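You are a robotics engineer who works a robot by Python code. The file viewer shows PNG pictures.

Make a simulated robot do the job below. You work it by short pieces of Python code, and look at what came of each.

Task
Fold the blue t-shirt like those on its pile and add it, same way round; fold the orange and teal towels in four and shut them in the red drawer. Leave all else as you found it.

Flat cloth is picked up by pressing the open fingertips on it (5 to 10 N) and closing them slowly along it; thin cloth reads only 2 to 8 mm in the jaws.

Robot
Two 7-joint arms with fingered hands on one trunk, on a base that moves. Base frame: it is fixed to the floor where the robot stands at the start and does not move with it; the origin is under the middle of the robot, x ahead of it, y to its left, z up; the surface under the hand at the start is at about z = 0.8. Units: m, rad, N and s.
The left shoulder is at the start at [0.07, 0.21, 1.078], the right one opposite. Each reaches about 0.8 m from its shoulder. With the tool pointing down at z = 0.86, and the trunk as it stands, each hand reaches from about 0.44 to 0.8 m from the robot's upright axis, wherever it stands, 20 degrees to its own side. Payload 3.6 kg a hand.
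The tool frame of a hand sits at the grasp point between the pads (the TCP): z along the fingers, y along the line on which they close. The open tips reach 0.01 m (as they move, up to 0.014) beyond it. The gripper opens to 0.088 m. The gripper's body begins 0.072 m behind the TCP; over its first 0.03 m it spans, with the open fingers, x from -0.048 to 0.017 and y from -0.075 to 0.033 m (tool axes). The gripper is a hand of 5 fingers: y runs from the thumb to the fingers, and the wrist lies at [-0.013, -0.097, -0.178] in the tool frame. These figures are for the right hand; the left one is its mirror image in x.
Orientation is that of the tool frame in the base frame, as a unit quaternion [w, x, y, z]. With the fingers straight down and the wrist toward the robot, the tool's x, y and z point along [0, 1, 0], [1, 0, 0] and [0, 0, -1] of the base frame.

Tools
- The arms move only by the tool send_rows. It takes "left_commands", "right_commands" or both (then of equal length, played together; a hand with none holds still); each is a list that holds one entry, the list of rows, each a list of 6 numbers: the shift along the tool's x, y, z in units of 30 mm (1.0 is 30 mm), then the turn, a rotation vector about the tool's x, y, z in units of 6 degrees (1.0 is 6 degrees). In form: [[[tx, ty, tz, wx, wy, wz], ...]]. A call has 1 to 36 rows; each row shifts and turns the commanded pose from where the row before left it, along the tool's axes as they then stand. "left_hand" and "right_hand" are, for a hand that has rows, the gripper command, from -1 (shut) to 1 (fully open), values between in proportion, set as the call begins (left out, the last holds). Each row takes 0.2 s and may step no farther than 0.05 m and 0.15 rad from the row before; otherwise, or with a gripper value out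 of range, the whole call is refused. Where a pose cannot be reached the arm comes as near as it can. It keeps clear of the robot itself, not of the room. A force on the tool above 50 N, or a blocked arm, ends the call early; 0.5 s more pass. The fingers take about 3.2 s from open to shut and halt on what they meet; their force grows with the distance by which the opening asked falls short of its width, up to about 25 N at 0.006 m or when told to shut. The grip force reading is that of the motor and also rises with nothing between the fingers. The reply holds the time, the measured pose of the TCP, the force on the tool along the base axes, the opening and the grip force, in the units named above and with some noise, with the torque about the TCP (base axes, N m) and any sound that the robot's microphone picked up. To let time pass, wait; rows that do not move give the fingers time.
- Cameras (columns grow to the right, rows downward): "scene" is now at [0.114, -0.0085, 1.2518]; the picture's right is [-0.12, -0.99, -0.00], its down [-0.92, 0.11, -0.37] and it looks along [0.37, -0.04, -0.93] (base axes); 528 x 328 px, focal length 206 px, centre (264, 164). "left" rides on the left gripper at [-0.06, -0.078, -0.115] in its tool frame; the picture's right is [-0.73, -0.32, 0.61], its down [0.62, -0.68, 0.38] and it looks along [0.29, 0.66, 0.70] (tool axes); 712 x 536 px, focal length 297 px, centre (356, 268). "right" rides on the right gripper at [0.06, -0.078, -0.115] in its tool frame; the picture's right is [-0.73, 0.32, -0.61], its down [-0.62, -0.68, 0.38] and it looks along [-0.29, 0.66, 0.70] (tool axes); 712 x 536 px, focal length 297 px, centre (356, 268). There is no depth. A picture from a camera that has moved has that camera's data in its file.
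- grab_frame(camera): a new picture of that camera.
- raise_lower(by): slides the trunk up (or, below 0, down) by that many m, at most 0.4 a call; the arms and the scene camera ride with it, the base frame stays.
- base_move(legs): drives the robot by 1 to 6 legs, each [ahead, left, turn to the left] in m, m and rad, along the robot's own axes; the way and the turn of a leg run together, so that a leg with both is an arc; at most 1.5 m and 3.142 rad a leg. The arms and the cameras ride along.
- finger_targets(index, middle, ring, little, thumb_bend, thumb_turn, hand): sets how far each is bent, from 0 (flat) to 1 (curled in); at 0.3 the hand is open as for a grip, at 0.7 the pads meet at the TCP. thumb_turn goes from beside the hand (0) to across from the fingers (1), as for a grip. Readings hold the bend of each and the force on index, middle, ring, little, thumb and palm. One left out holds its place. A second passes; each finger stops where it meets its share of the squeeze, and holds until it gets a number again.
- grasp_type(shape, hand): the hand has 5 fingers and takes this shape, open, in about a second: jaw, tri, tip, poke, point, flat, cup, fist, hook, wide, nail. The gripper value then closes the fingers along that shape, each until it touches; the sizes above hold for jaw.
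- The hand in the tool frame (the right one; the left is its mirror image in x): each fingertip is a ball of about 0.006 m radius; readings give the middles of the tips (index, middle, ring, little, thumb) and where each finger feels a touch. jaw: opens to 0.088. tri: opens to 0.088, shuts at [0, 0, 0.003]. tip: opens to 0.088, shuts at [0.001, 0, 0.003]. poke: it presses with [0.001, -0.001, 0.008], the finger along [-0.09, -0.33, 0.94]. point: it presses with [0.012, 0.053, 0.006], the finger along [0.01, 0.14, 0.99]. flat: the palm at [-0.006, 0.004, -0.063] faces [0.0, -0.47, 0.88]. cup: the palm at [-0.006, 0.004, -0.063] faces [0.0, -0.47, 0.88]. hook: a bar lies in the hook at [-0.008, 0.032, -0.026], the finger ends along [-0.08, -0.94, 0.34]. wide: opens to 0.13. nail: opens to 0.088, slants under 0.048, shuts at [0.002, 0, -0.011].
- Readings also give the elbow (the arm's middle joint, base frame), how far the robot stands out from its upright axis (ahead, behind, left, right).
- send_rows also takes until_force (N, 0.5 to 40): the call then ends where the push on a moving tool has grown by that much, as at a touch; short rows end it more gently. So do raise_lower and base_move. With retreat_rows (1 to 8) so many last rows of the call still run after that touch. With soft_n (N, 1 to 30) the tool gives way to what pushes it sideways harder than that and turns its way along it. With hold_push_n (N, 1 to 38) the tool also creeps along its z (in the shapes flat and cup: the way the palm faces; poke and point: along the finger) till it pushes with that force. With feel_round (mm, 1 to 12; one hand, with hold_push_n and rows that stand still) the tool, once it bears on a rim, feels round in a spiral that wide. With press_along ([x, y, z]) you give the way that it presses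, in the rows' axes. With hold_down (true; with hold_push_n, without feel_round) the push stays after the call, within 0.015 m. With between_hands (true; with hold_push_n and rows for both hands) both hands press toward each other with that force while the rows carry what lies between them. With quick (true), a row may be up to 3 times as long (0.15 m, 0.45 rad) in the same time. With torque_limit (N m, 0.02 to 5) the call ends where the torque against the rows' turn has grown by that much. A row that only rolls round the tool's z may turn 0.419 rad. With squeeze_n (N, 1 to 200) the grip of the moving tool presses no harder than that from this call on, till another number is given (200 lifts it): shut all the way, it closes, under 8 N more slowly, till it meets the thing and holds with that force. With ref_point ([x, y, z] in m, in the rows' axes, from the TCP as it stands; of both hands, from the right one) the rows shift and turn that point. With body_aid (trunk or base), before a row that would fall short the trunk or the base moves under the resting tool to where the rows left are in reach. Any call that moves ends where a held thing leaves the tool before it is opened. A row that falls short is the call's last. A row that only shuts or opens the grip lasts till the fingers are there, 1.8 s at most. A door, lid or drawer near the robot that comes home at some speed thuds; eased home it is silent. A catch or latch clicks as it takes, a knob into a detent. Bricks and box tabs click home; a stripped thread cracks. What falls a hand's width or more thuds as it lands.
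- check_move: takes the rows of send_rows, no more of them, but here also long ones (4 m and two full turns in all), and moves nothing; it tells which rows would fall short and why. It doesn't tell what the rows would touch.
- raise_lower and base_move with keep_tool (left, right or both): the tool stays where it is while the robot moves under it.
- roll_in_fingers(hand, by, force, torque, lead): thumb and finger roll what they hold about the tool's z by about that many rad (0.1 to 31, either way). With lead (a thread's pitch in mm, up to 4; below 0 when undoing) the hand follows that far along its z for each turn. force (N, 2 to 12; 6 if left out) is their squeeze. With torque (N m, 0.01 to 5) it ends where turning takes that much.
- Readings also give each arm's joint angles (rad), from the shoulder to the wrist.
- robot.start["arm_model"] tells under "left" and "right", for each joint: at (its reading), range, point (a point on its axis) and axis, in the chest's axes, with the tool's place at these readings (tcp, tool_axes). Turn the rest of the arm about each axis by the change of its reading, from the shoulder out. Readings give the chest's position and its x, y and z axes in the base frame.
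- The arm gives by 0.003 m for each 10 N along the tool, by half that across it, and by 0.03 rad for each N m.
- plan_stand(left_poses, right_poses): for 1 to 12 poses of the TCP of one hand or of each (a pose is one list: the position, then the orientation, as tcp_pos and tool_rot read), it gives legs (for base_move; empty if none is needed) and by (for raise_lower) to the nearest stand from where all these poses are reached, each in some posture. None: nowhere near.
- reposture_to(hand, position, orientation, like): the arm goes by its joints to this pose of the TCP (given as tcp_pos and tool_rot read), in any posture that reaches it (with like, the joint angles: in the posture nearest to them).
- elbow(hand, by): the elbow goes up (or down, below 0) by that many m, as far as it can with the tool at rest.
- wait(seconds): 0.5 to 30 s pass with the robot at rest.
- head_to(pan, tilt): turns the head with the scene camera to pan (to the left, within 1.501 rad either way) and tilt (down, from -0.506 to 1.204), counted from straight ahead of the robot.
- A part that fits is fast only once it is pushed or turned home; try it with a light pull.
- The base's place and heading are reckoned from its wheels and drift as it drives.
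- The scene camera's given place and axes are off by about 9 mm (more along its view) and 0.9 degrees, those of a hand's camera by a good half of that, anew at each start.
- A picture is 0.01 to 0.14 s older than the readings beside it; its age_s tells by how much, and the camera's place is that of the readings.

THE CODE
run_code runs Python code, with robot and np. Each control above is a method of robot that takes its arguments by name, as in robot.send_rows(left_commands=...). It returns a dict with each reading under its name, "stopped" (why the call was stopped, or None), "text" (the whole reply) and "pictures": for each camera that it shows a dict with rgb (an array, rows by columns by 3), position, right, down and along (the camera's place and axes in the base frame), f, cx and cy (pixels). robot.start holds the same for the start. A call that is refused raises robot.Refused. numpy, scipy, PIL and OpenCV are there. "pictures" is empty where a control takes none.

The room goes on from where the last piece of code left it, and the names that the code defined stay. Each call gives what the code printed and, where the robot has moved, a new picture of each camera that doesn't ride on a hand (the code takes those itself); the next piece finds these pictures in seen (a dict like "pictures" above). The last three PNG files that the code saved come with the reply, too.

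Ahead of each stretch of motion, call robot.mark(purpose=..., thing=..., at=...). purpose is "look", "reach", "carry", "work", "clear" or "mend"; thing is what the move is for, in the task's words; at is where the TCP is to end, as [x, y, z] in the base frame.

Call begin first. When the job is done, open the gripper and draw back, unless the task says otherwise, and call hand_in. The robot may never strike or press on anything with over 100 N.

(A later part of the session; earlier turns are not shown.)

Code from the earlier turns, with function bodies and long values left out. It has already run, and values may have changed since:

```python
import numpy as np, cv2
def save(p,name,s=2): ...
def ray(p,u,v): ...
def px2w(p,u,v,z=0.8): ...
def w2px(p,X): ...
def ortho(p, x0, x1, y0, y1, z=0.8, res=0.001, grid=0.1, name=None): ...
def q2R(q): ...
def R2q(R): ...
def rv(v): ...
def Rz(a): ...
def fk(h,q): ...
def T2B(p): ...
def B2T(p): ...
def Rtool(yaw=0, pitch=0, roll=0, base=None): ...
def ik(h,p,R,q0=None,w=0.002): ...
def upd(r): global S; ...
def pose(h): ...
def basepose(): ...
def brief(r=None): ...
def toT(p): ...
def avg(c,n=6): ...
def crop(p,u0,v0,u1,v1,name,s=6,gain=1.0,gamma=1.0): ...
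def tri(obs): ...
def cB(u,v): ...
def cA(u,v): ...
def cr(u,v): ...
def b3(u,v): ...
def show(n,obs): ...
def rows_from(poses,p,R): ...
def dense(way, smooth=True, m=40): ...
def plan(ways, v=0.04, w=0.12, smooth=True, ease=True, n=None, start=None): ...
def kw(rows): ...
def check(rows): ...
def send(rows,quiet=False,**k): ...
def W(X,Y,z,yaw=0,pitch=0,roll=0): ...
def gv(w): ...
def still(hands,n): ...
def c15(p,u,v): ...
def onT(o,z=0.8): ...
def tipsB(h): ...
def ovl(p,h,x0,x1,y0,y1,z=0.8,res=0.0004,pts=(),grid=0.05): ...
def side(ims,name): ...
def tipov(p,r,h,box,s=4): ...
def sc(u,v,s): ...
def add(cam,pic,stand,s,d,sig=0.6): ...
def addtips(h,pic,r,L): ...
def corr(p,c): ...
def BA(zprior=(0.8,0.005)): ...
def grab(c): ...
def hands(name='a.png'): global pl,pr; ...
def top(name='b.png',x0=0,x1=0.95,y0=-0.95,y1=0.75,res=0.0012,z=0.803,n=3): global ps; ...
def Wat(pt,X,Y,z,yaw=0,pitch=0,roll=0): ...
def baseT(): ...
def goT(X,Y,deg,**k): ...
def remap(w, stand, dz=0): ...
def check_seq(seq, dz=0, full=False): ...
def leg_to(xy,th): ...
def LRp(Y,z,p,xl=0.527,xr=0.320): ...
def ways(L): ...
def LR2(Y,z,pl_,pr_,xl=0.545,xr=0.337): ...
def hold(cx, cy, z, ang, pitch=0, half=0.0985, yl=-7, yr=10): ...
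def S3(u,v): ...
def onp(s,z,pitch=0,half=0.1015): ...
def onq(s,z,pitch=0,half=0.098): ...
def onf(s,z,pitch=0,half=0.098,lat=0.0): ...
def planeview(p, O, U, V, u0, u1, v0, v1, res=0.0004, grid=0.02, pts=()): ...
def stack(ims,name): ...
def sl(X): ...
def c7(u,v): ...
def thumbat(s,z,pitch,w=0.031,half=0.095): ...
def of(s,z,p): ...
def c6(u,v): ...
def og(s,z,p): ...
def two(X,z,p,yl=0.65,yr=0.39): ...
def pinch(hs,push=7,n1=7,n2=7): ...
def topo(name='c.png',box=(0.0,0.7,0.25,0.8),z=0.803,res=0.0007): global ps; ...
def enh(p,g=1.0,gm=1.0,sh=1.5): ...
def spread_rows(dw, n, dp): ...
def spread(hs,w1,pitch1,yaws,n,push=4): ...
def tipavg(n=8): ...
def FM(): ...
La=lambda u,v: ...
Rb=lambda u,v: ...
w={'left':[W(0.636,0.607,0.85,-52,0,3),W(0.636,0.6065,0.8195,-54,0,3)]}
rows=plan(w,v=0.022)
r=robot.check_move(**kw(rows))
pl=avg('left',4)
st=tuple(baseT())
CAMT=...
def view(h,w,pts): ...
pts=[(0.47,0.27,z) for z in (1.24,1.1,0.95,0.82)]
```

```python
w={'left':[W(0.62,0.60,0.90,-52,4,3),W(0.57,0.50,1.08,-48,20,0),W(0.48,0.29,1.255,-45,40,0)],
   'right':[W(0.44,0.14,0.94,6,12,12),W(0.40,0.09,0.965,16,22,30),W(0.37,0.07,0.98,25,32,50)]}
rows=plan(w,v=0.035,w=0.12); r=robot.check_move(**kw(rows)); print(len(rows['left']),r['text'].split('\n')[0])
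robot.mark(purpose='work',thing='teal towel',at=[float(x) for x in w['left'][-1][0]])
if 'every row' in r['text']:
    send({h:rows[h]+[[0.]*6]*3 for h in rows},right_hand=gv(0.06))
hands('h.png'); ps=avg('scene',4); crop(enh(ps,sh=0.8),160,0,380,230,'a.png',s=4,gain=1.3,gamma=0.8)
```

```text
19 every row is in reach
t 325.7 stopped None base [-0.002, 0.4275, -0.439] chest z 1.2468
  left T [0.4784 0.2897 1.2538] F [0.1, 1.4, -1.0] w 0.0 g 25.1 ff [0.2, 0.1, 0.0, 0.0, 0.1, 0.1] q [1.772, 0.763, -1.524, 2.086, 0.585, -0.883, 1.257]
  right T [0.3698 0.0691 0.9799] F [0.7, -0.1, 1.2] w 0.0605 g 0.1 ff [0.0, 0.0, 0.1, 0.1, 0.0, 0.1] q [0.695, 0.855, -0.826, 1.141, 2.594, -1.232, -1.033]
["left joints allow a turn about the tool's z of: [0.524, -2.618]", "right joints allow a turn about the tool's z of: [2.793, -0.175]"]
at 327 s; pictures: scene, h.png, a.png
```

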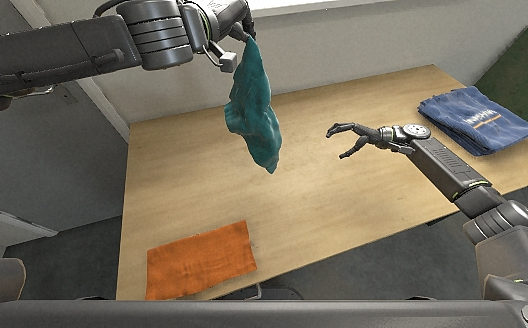

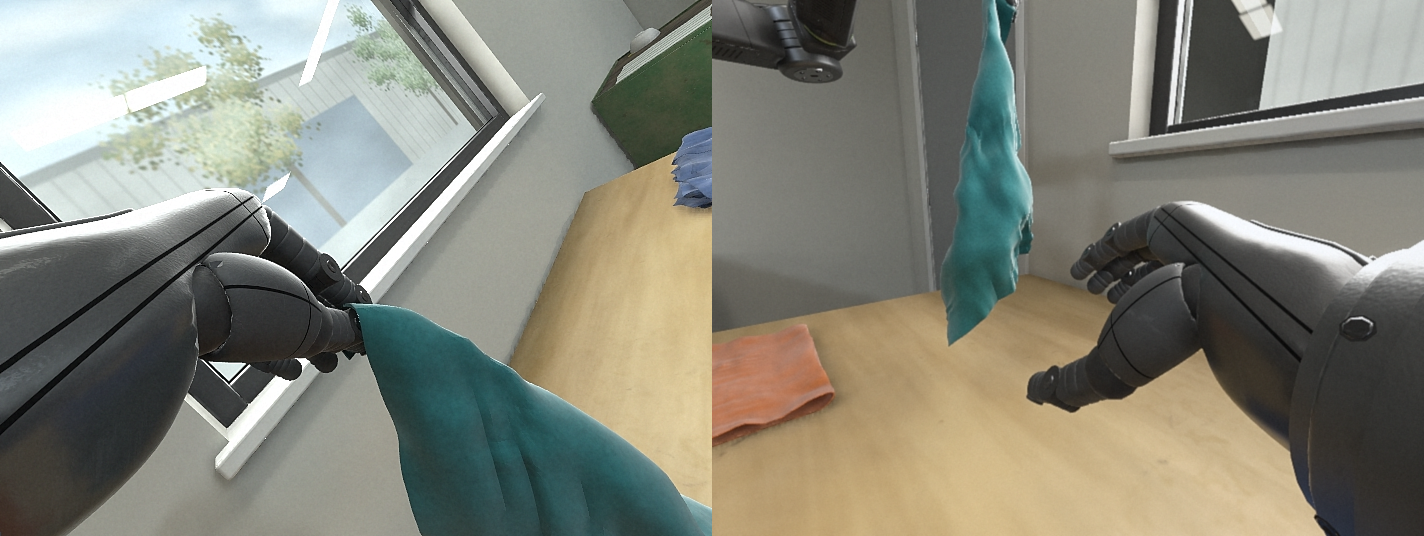

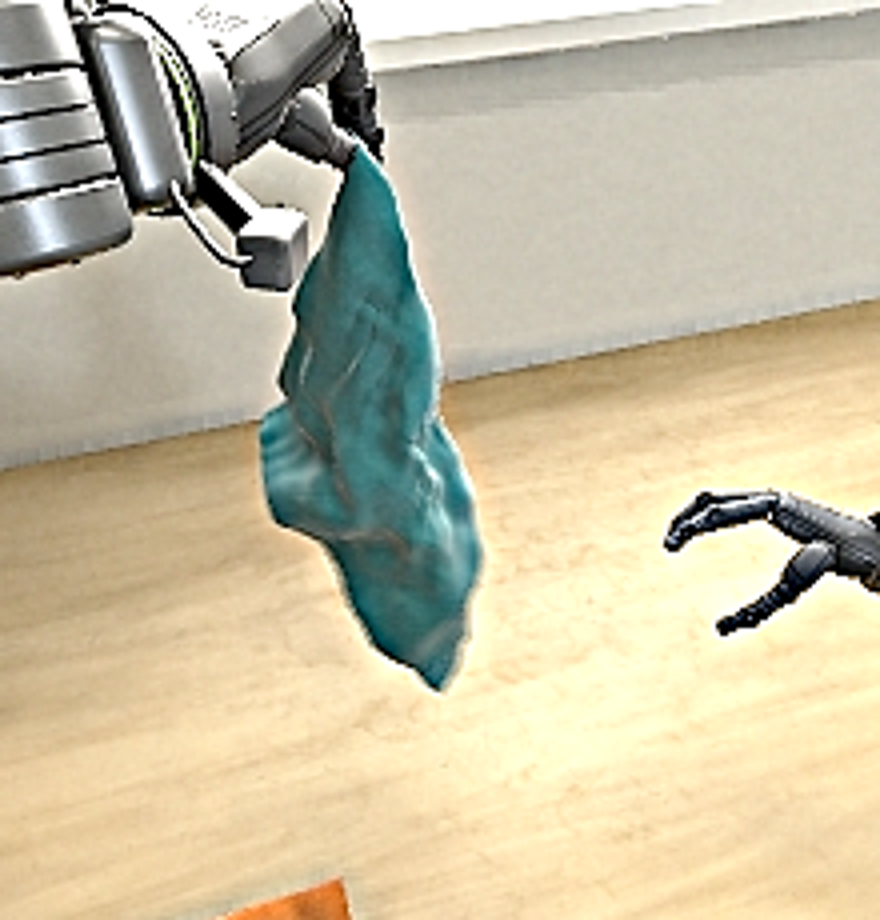

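```python
pr=avg('right',8); ps=avg('scene',8)
crop(enh(pr,sh=1.2),200,0,360,360,'b.png',s=4,gain=1.5,gamma=0.8)
crop(enh(pr,sh=1.2),250,170,350,320,'c.png',s=8,gain=1.7,gamma=0.8)
crop(enh(ps,sh=0.8),210,70,300,185,'a.png',s=9,gain=1.7,gamma=0.8)
show('bottom',[(pr,237,345),(ps,160+443/4-.5,690/4-.5)])
```

```text
bottom [0.384 0.263 0.891] [0.0033, 0.0033]
at 329 s; pictures: b.png, c.png, a.png
```

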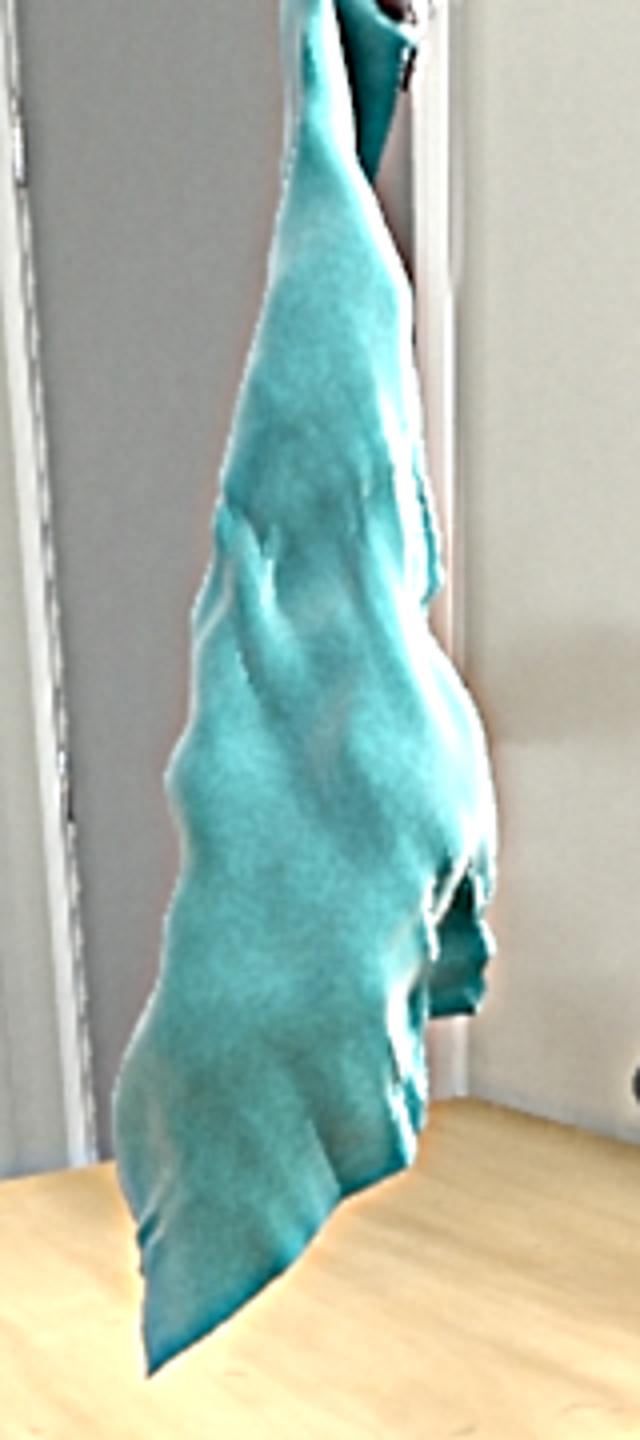

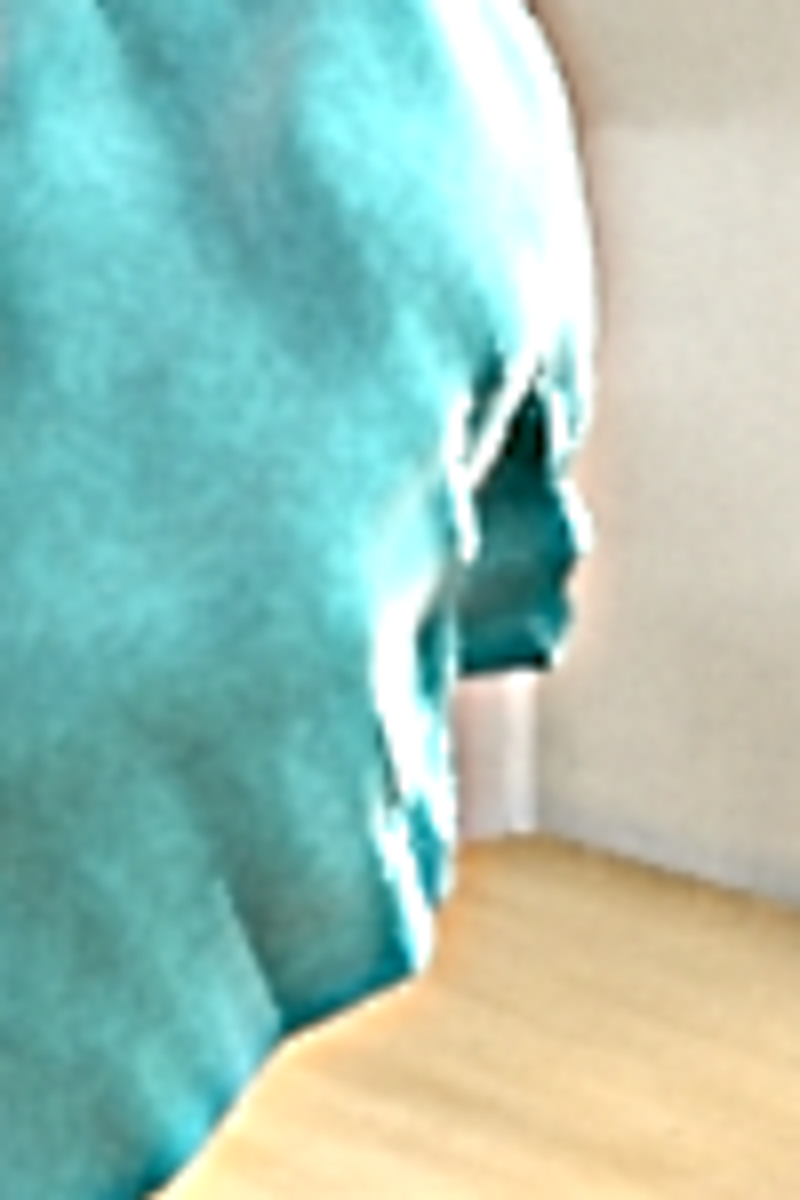

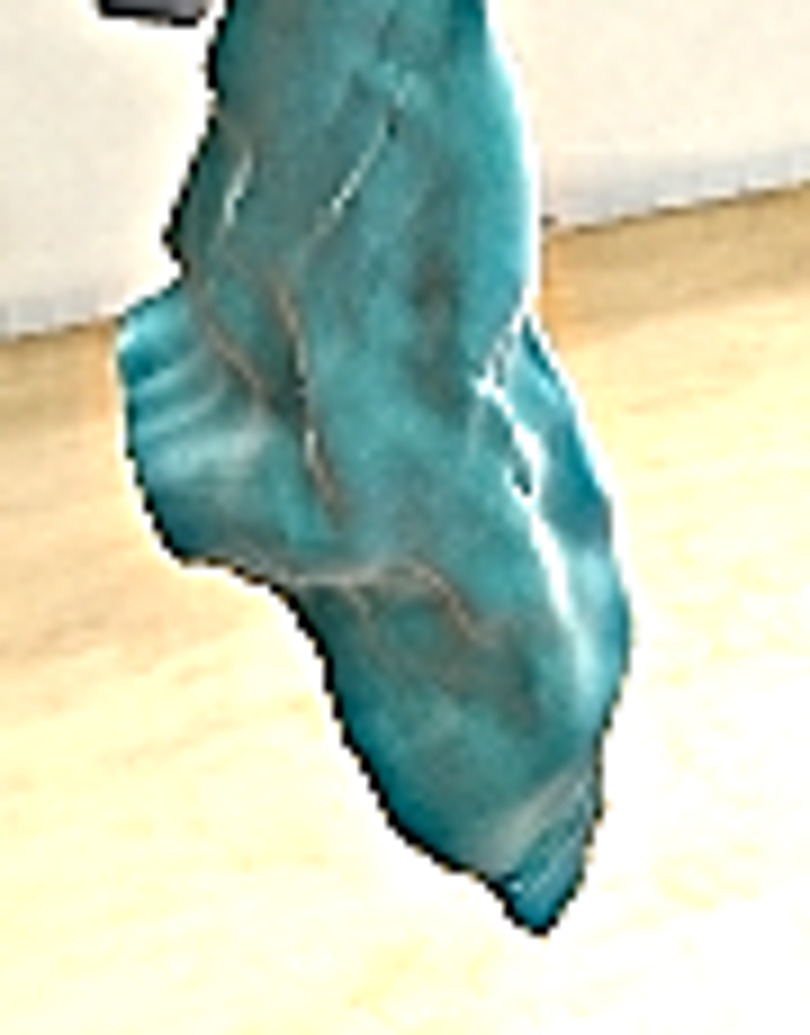

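```python
A=pose('left')[0]
def along(p,u,v,ds,others):
    o,d=ray(p,u,v)
    for s in ds:
        X=o+d*s; print(s,np.round(B2T(X),3),'dist',round(float(np.linalg.norm(X-A)),3),[np.round(w2px(q,X)[:2],1).tolist() for q in others])
pl=avg('left',3)
along(pr,319,253,[0.30,0.33,0.36,0.39,0.42,0.45,0.48],[ps]);print()
along(pr,302,291,[0.27,0.30,0.33,0.36,0.39,0.42],[ps]);print()
along(ps,223,106,[0.5,0.55,0.6,0.65,0.7],[pr]);print()
along(ps,230,132,[0.5,0.55,0.6,0.65,0.7],[pr])
hands('h.png')
```

```text
0.3 [0.446 0.205 0.99 ] dist 0.279 [[283.8, 134.1]]
0.33 [0.464 0.229 0.985] dist 0.276 [[274.5, 132.6]]
0.36 [0.481 0.252 0.98 ] dist 0.276 [[265.4, 131.3]]
0.39 [0.499 0.276 0.975] dist 0.28 [[256.7, 129.9]]
0.42 [0.517 0.3   0.97 ] dist 0.287 [[248.2, 128.6]]
0.45 [0.534 0.323 0.965] dist 0.296 [[239.9, 127.4]]
0.48 [0.552 0.347 0.96 ] dist 0.309 [[231.9, 126.2]]

0.27 [0.411 0.184 0.962] dist 0.318 [[293.4, 147.1]]
0.3 [0.427 0.208 0.953] dist 0.316 [[284.0, 146.8]]
0.33 [0.443 0.232 0.945] dist 0.317 [[275.0, 146.4]]
0.36 [0.459 0.256 0.936] dist 0.32 [[266.3, 146.0]]
0.39 [0.474 0.28  0.927] dist 0.327 [[257.9, 145.7]]
0.42 [0.49  0.304 0.918] dist 0.336 [[249.8, 145.4]]

0.5 [0.441 0.367 1.134] dist 0.147 [[239.0, 123.9]]
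0.55 [0.48  0.365 1.103] dist 0.169 [[268.9, 153.7]]
0.6 [0.519 0.364 1.072] dist 0.201 [[294.4, 179.2]]
0.65 [0.559 0.363 1.041] dist 0.239 [[316.4, 201.2]]
0.7 [0.598 0.361 1.01 ] dist 0.281 [[335.6, 220.3]]

0.5 [0.4   0.364 1.089] dist 0.197 [[208.7, 157.4]]
0.55 [0.436 0.362 1.053] dist 0.218 [[239.8, 189.4]]
0.6 [0.471 0.361 1.018] dist 0.247 [[266.4, 216.7]]
0.65 [0.506 0.359 0.982] dist 0.282 [[289.4, 240.3]]
0.7 [0.541 0.357 0.946] dist 0.321 [[309.5, 261.0]]
at 329 s; pictures: h.png
```

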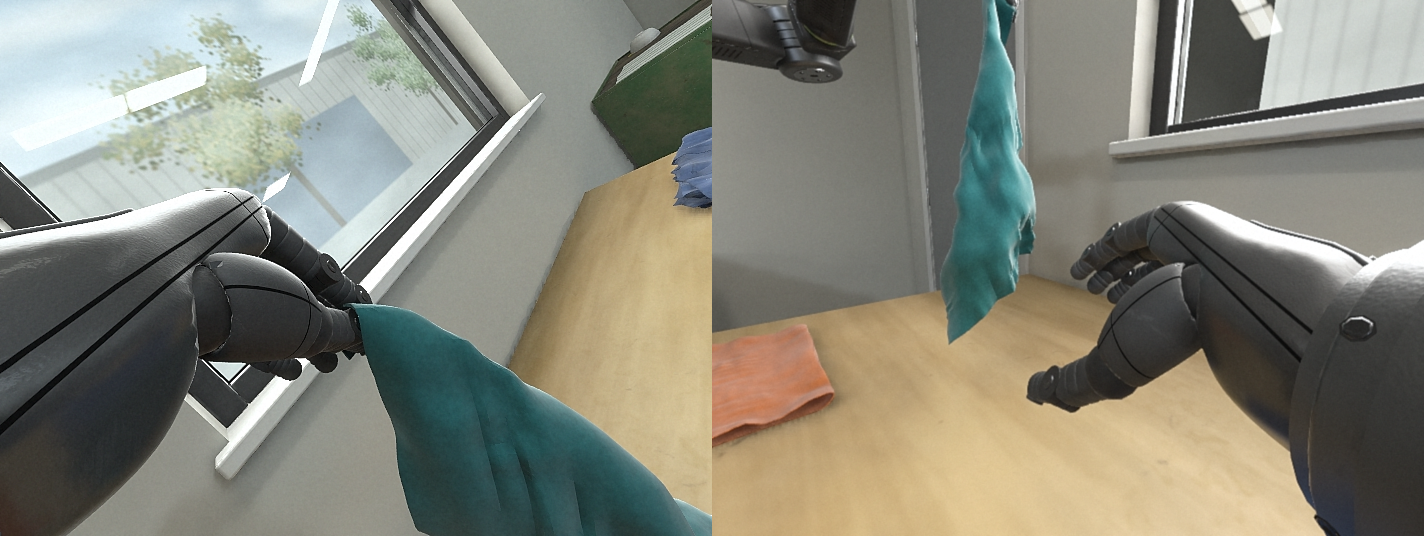

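```python
w={'left':[W(0.45,0.30,1.255,-112,35,0)],'right':[W(0.41,0.08,0.98,18,28,52)]}
rows=plan(w,v=0.03,w=0.11); r=robot.check_move(**kw(rows)); print(len(rows['left']),r['text'].split('\n')[0])
print(view('right',w['right'][0],[(0.45,0.3,z) for z in (1.24,1.1,0.95,0.85)]))
robot.mark(purpose='work',thing='teal towel',at=[float(x) for x in w['left'][-1][0]])
if 'every row' in r['text']:
    send({h:rows[h]+[[0.]*6]*4 for h in rows})
hands('h.png'); ps=avg('scene',3); crop(enh(ps,sh=0.8),160,0,380,230,'a.png',s=4,gain=1.3,gamma=0.8)
```

```text
12 every row is in reach
[(173, -51, 0.25), (201, 131, 0.28), (224, 279, 0.33), (237, 359, 0.35)]
t 332.2 stopped None base [-0.002, 0.4276, -0.439] chest z 1.2479
  left T [0.4503 0.3    1.2553] F [-0.3, -0.1, -0.5] w 0.0 g 25.0 ff [0.0, 0.0, 0.1, 0.0, 0.0, 0.0] q [1.541, 0.614, -1.194, 1.358, 2.492, -1.145, -1.014]
  right T [0.4102 0.0806 0.9806] F [-0.3, -0.2, 0.7] w 0.0605 g 0.0 ff [0.0, 0.0, 0.0, 0.0, 0.0, 0.0] q [0.721, 0.768, -0.785, 1.101, 2.492, -1.129, -0.901]
["left joints allow a turn about the tool's z of: [0.349, -3.142]", "right joints allow a turn about the tool's z of: [2.618, -0.349]"]
at 333 s; pictures: scene, h.png, a.png
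```

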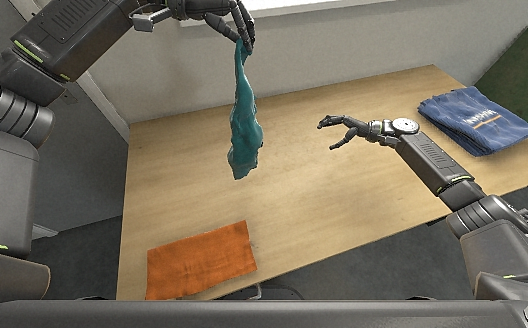

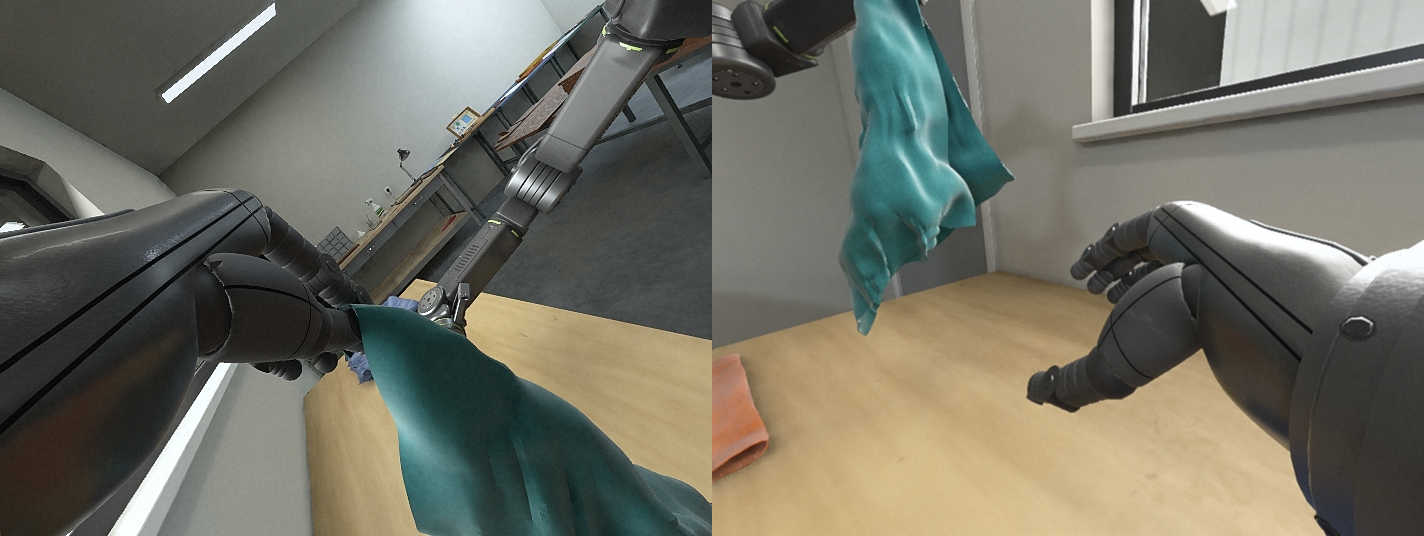

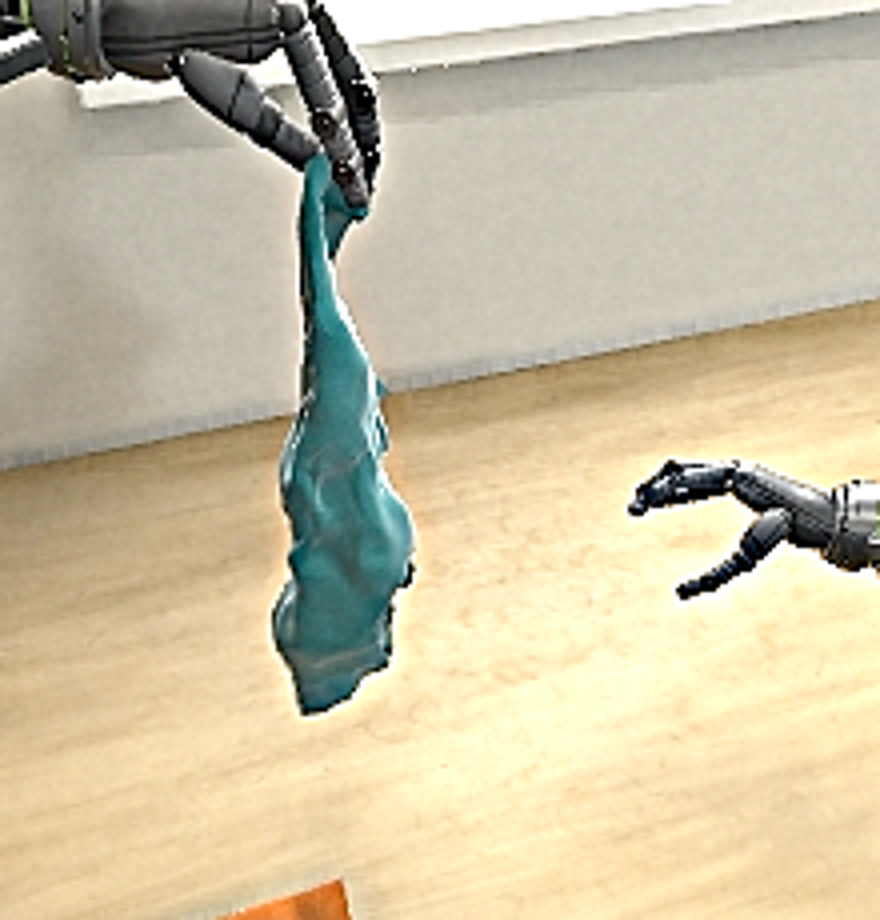

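```python
pr=avg('right',6); ps=avg('scene',6); A=pose('left')[0]
crop(enh(pr,sh=1.2),110,0,330,350,'b.png',s=4,gain=1.4,gamma=0.8)
crop(enh(ps,sh=0.8),215,60,285,185,'a.png',s=9,gain=1.5,gamma=0.8)
along(pr,302,179,[0.30,0.33,0.36,0.39,0.42],[ps]);print()
along(pr,264,225,[0.27,0.30,0.33,0.36,0.39],[ps]);print()
```

```text
0.3 [0.495 0.22  1.058] dist 0.218 [[275.2, 107.0]]
0.33 [0.514 0.244 1.059] dist 0.214 [[265.6, 103.9]]
0.36 [0.533 0.267 1.06 ] dist 0.215 [[256.2, 100.9]]
0.39 [0.552 0.29  1.061] dist 0.22 [[246.9, 98.0]]
0.42 [0.571 0.313 1.062] dist 0.228 [[237.9, 95.1]]

0.27 [0.446 0.217 1.019] dist 0.25 [[280.8, 128.1]]
0.3 [0.462 0.242 1.016] dist 0.246 [[270.8, 126.8]]
0.33 [0.478 0.267 1.013] dist 0.246 [[261.0, 125.5]]
0.36 [0.494 0.293 1.01 ] dist 0.249 [[251.5, 124.2]]
0.39 [0.509 0.318 1.007] dist 0.256 [[242.1, 123.0]]
at 335 s; pictures: b.png, a.png
```

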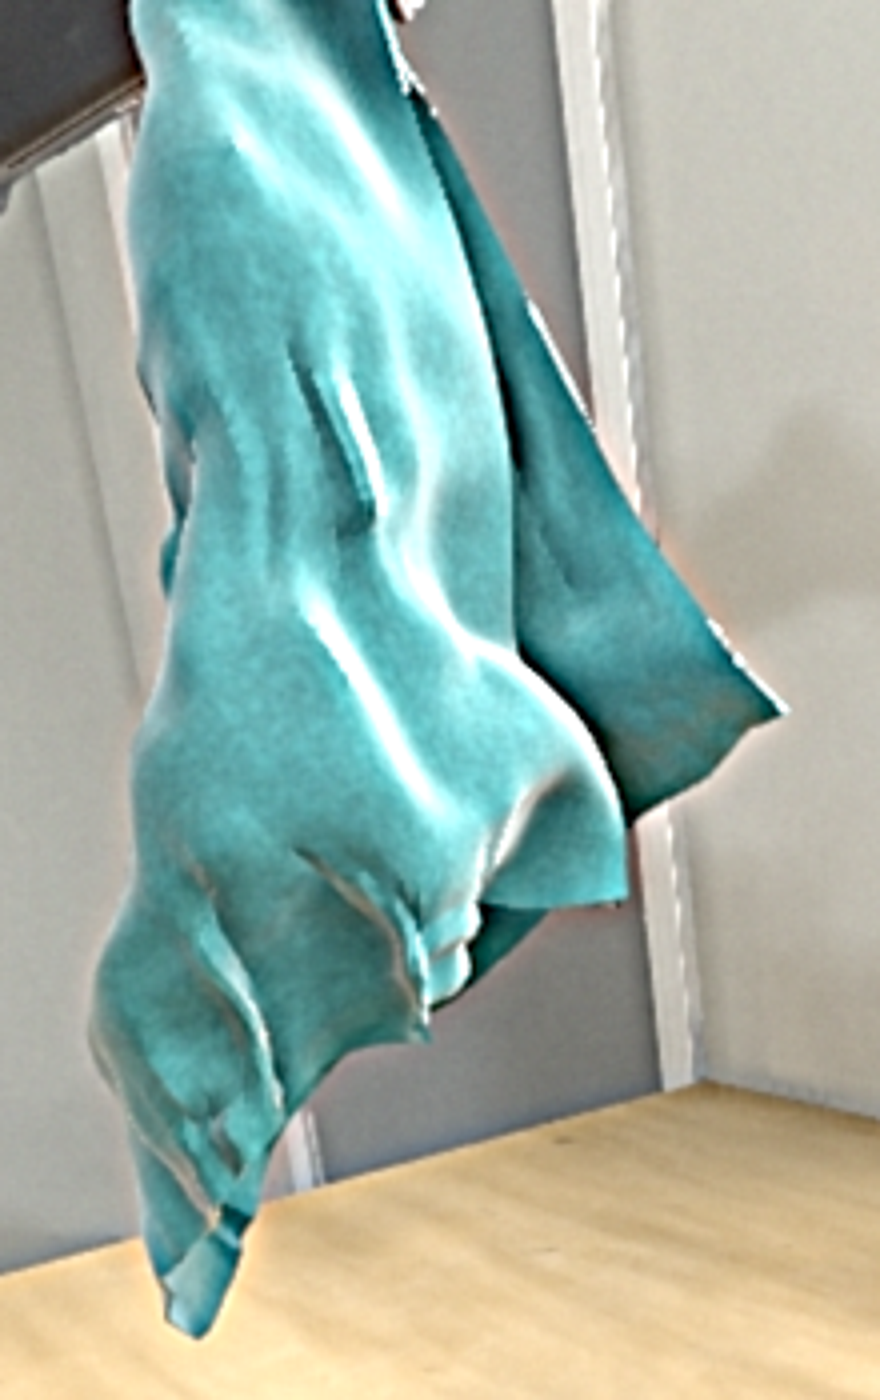

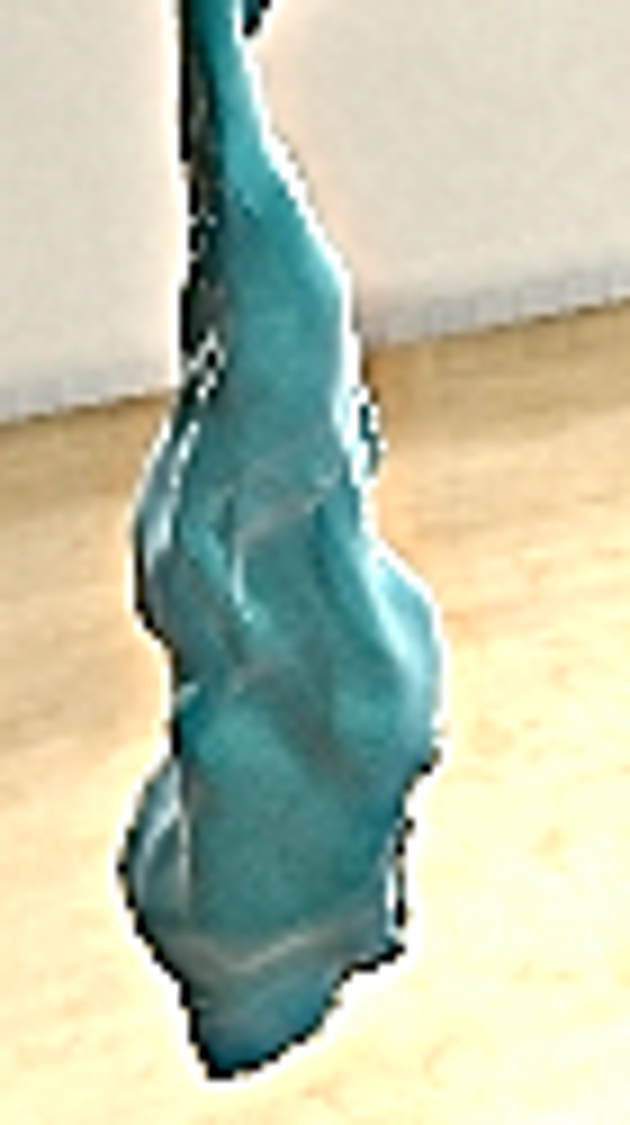

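```python
st=(-0.13,0.15,0)
seqs=[{'left':W(0.31,0.12,1.25,-100,35,0),'right':W(0.45,0.0,1.05,60,10,10)},
{'left':W(0.31,0.12,1.25,-100,35,0),'right':W(0.46,0.10,1.06,85,0,0)},
{'left':W(0.31,0.12,1.25,-100,35,0),'right':W(0.39,0.105,1.055,85,0,0)},
{'left':W(0.24,0.02,1.16,-100,15,0),'right':W(0.49,0.02,1.16,90,0,0)},
{'left':W(0.24,-0.04,1.08,-100,5,0),'right':W(0.49,-0.04,1.08,90,0,0)},
{'left':W(0.22,0.12,0.92,-95,10,0),'right':W(0.47,0.12,0.92,90,-10,0)},
{'left':W(0.21,0.27,0.825,-95,25,0),'right':W(0.47,0.27,0.825,90,-20,0)}]
for i in range(1,len(seqs)+1):
    print(i,end=' '); check_seq([(st,d) for d in seqs[:i]])
```

```text
1 ['every row is in reach']
2 ['every row is in reach']
3 ['every row is in reach']
4 ['every row is in reach']
5 ['every row is in reach']
6 ['every row is in reach']
7 ['right hand would fall short: row 7 (row 7: the arm is stretched; short by 0.099 m and 0.105 rad; no clear posture reaches the last pose from here; it does with the base 0.1 m ahead and 0.0 to the left and the trunk moved by -0.15; with body_aid the robot looks for a place from which the rows are in reach)']
at 335 s; pictures: scene
```

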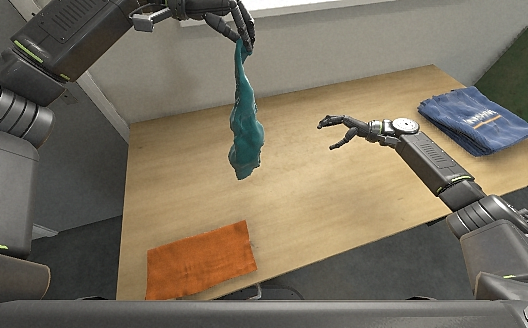

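```python
st=(-0.11,0.20,0)
seqs=[{'left':W(0.33,0.15,1.25,-100,35,0),'right':W(0.47,0.04,1.05,60,10,10)},
{'left':W(0.33,0.15,1.25,-100,35,0),'right':W(0.48,0.13,1.06,85,0,0)},
{'left':W(0.33,0.15,1.25,-100,35,0),'right':W(0.41,0.135,1.055,85,0,0)},
{'left':W(0.24,0.04,1.16,-100,15,0),'right':W(0.49,0.04,1.16,90,0,0)},
{'left':W(0.22,-0.02,1.08,-100,5,0),'right':W(0.47,-0.02,1.08,90,0,0)},
{'left':W(0.21,0.12,0.92,-95,10,0),'right':W(0.46,0.12,0.92,90,-5,0)},
{'left':W(0.20,0.27,0.825,-95,25,0),'right':W(0.455,0.27,0.825,85,-5,-5)}]
check_seq([(st,d) for d in seqs]); print(B2T(Rtool(85,0,-10)[:,2]))
```

```text
['every row is in reach']
[ 0.17298739 -0.01513444 -0.98480775]
at 335 s; pictures: scene
```

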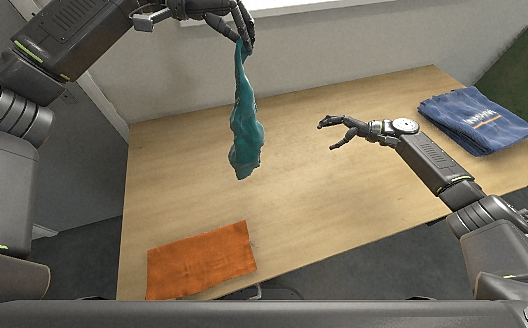

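```python
robot.mark(purpose='carry',thing='teal towel',at=[float(x) for x in W(0.33,0.15,1.25)[0]])
r=goT(-0.11,0.20,0); print(baseT(),r['stopped']); brief(r)
w={'left':[W(0.38,0.19,1.253,-98,35,0),W(0.33,0.15,1.25,-100,35,0)],'right':[W(0.47,0.0,1.02,55,15,22),W(0.49,0.085,1.06,78,3,0)]}
rows=plan(w,v=0.03,w=0.12); r=robot.check_move(**kw(rows)); print(len(rows['left']),r['text'].split('\n')[0])
robot.mark(purpose='reach',thing='teal towel',at=[float(x) for x in W(0.41,0.135,1.055)[0]])
if 'every row' in r['text']:
    send({h:rows[h]+[[0.]*6]*4 for h in rows})
hands('h.png'); ps=avg('scene',3); crop(enh(ps,sh=0.8),160,0,380,230,'a.png',s=4,gain=1.3,gamma=0.8)
```

```text
[-0.108  0.198 -0.057] None
t 337.4 stopped None base [-0.0739, 0.2128, -0.167] chest z 1.2479
  left T [0.4272 0.2227 1.2552] F [-0.5, -0.8, -0.9] w 0.0 g 25.2 ff [0.0, 0.0, 0.0, 0.0, 0.0, 0.0] q [1.543, 0.611, -1.196, 1.354, 2.491, -1.147, -1.011]
  right T [0.4477 0.0013 0.9803] F [0.1, -0.1, 0.9] w 0.0605 g 0.0 ff [0.1, 0.1, 0.1, 0.0, 0.0, 0.0] q [0.721, 0.77, -0.785, 1.101, 2.492, -1.129, -0.901]
11 every row is in reach
t 340.6 stopped None base [-0.074, 0.2128, -0.167] chest z 1.2481
  left T [0.3298 0.1513 1.2496] F [-0.6, 0.3, -1.5] w 0.0 g 25.3 ff [0.0, 0.0, 0.0, 0.1, 0.1, 0.0] q [1.548, 0.63, -1.246, 1.766, 2.402, -0.859, -0.794]
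  right T [0.4901 0.0867 1.0606] F [-1.0, -0.8, 0.6] w 0.0605 g 0.0 ff [0.0, 0.0, 0.0, 0.0, 0.0, 0.0] q [1.307, 0.593, -1.15, 1.279, 1.754, -1.248, -0.785]
["left joints allow a turn about the tool's z of: [0.698, -3.316]", "right joints allow a turn about the tool's z of: [2.793, -0.349]"]
at 341 s; pictures: scene, h.png, a.png
```

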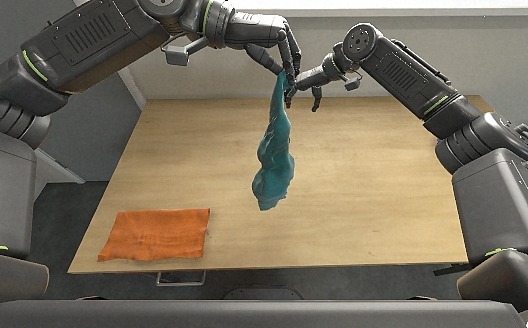

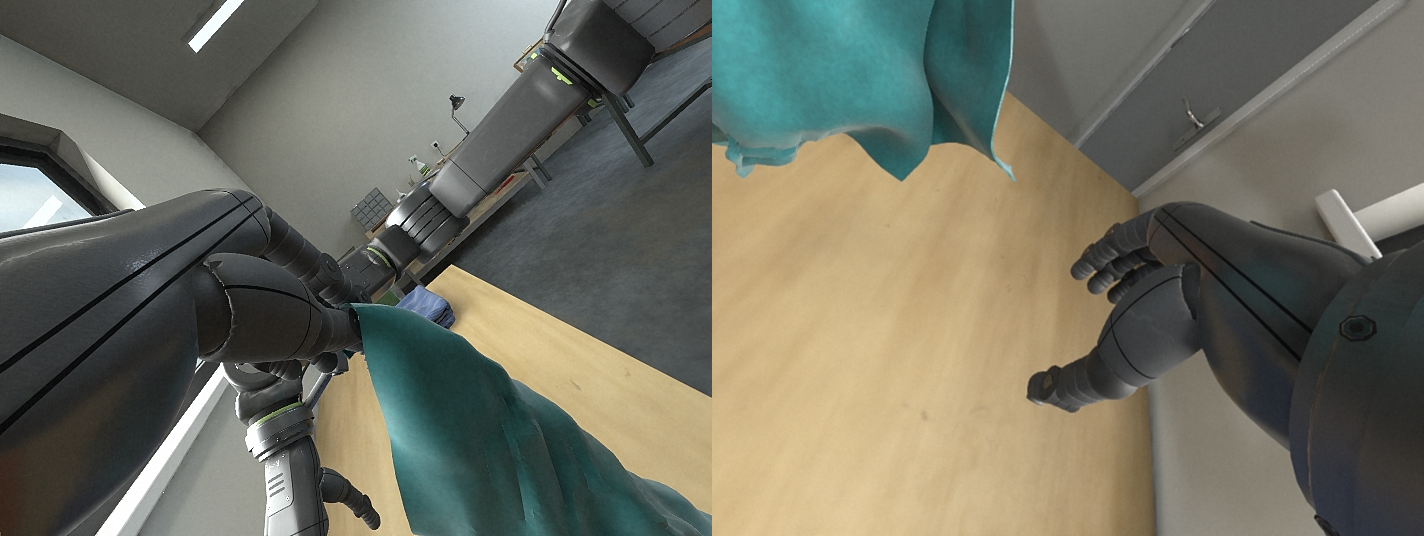

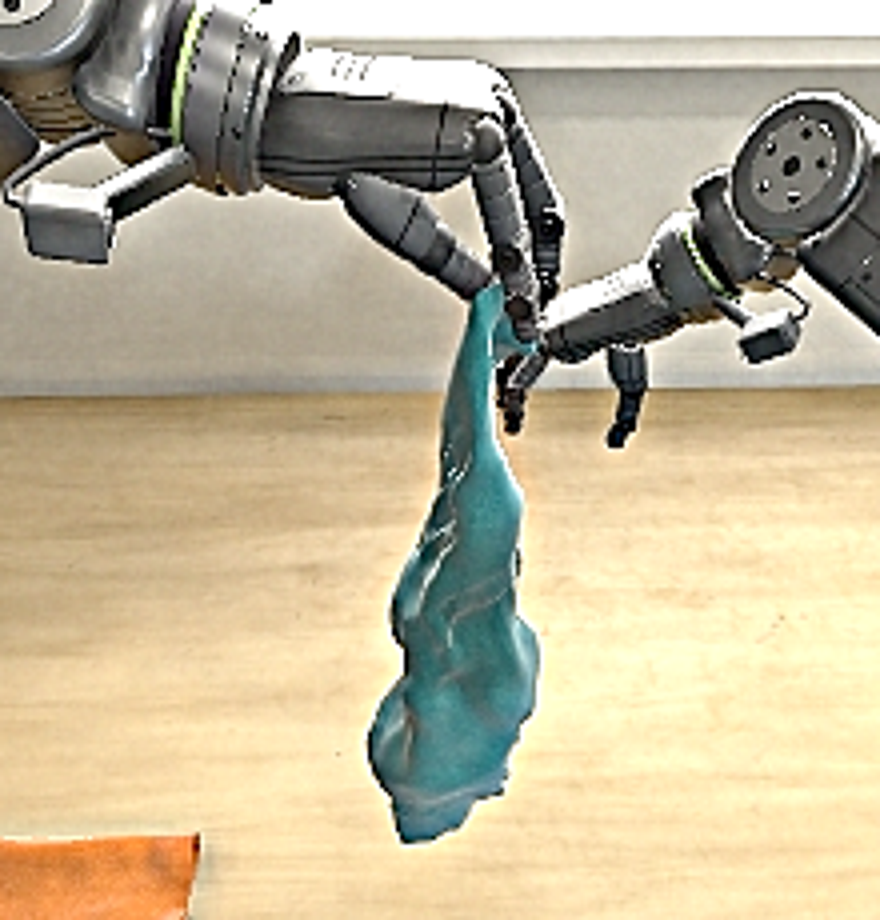

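```python
import time
def tipfind(p,box,dirv):
    a=np.asarray(p['rgb'],float); u0,v0,u1,v1=box; s=a[v0:v1,u0:u1]
    m=(s[...,1]-s[...,0]>18)&(s[...,2]-s[...,0]>12)
    vv,uu=np.nonzero(m); k=np.argmax(uu*dirv[0]+vv*dirv[1]); return int(uu[k]+u0),int(vv[k]+v0)
for i in range(10):
    p=grab('right'); print(tipfind(p,(250,100,345,250),(0.6,1)),tipfind(p,(150,100,240,250),(0.1,1)),end='; ')
pr=avg('right',3); crop(enh(pr,sh=1.0),100,0,400,260,'b.png',s=4,gain=1.3,gamma=0.8)
old=W(0.4503,0.30,1.2553,-112,35,0); now=pose('left')
M=now[1]@old[1].T
def mv(pT): return M@(T2B(pT)-old[0])+now[0]
def tri2(p,u,v,a,b):
    o,d=ray(p,u,v); a=mv(a); b=mv(b); e=(b-a)/np.linalg.norm(b-a)
    A=np.zeros((3,3)); y=np.zeros(3)
    for oo,dd in [(o,d),(a,e)]:
        Mx=np.eye(3)-np.outer(dd,dd); A+=Mx; y+=Mx@oo
    X=np.linalg.solve(A,y); Xr=o+d*((X-o)@d); print(np.round(B2T(Xr),3),'gap',round(float(np.linalg.norm(X-Xr))*2,4),'to A',round(float(np.linalg.norm(Xr-now[0])),3)); return B2T(Xr)
print()
Bc=tri2(pr,*tipfind(pr,(250,100,345,250),(0.6,1)),(0.499,0.217,1.058),(0.576,0.309,1.062))
Ec=tri2(pr,*tipfind(pr,(150,100,240,250),(0.1,1)),(0.447,0.216,1.019),(0.511,0.317,1.007))
```

```text
(290, 181) (182, 179); (290, 181) (182, 179); (290, 181) (182, 179); (290, 181) (182, 179); (290, 181) (182, 179); (290, 181) (182, 179); (290, 181) (182, 179); (290, 181) (182, 179); (290, 181) (182, 179); (290, 181) (182, 179); 
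[0.432 0.155 1.056] gap 0.0028 to A 0.219
[0.379 0.16  1.003] gap 0.0011 to A 0.252
at 344 s; pictures: b.png
```

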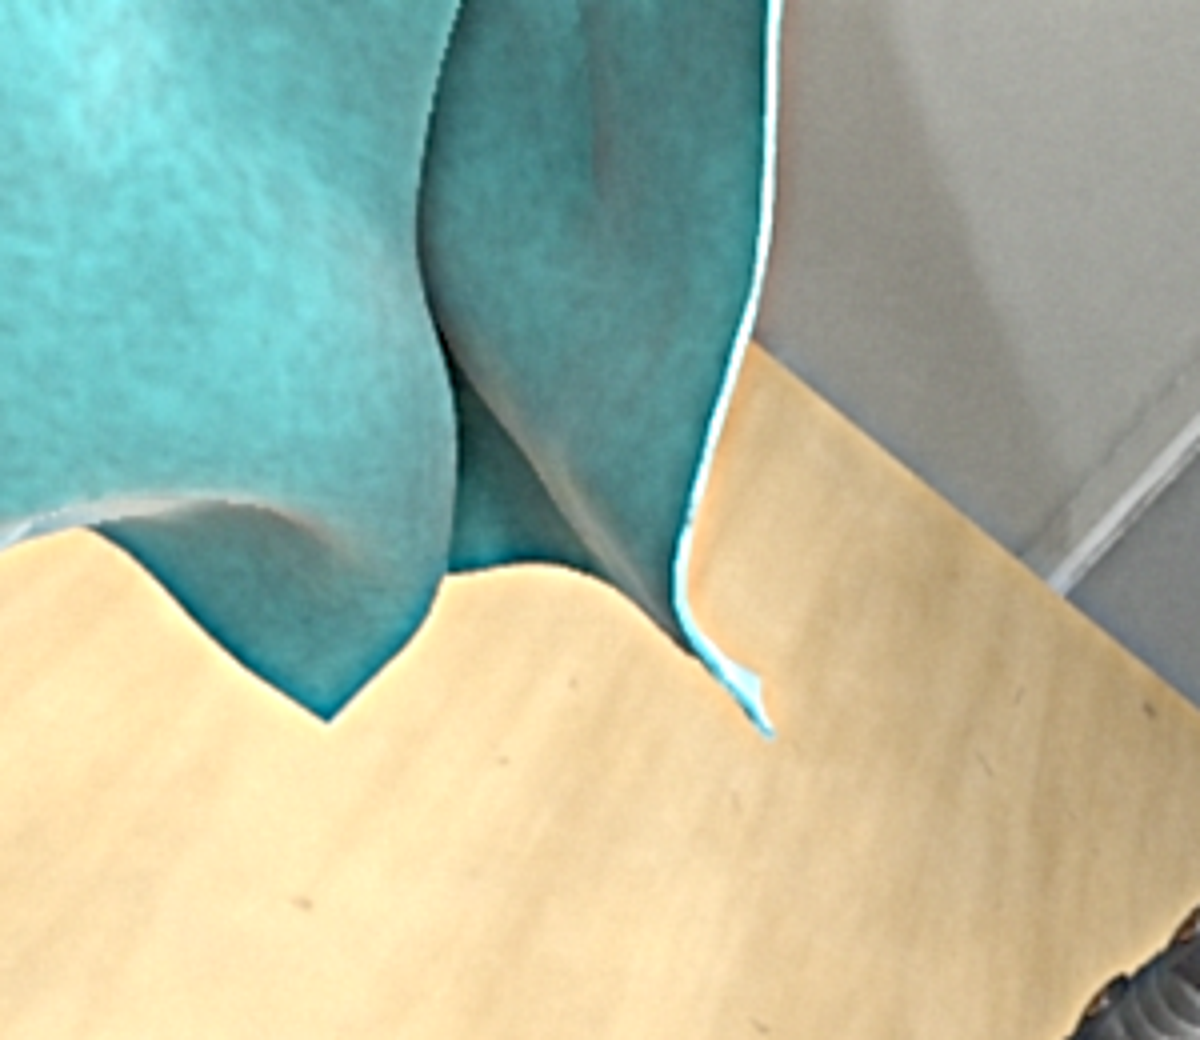

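```python
w={'right':[W(0.475,0.145,1.058,86,0,7),W(0.45,0.162,1.057,88,0,9),W(0.419,0.164,1.056,88,0,10)]}
rows=plan(w,v=0.022,w=0.1); r=robot.check_move(**kw(rows)); print(len(rows['right']),r['text'].split('\n')[0])
if 'every row' in r['text']: send(rows)
hands('h.png'); pr=avg('right',3); crop(enh(pr,sh=1.0),200,160,480,440,'b.png',s=4,gain=1.3,gamma=0.8)
```

```text
7 every row is in reach
t 345.4 stopped None base [-0.074, 0.2128, -0.167] chest z 1.248
  left T [0.3298 0.1514 1.2497] F [-0.5, 0.2, -0.3] w 0.0 g 24.6 ff [0.0, 0.0, 0.0, 0.0, 0.1, 0.0] q [1.548, 0.63, -1.246, 1.765, 2.403, -0.859, -0.794]
  right T [0.4187 0.1641 1.0559] F [0.6, -0.1, 1.2] w 0.0605 g 0.0 ff [0.1, 0.0, 0.0, 0.0, 0.0, 0.0] q [1.475, 0.513, -1.473, 1.379, 2.023, -1.201, -0.716]
["right joints allow a turn about the tool's z of: [0.873, -0.349]"]
at 345 s; pictures: scene, h.png, b.png
```

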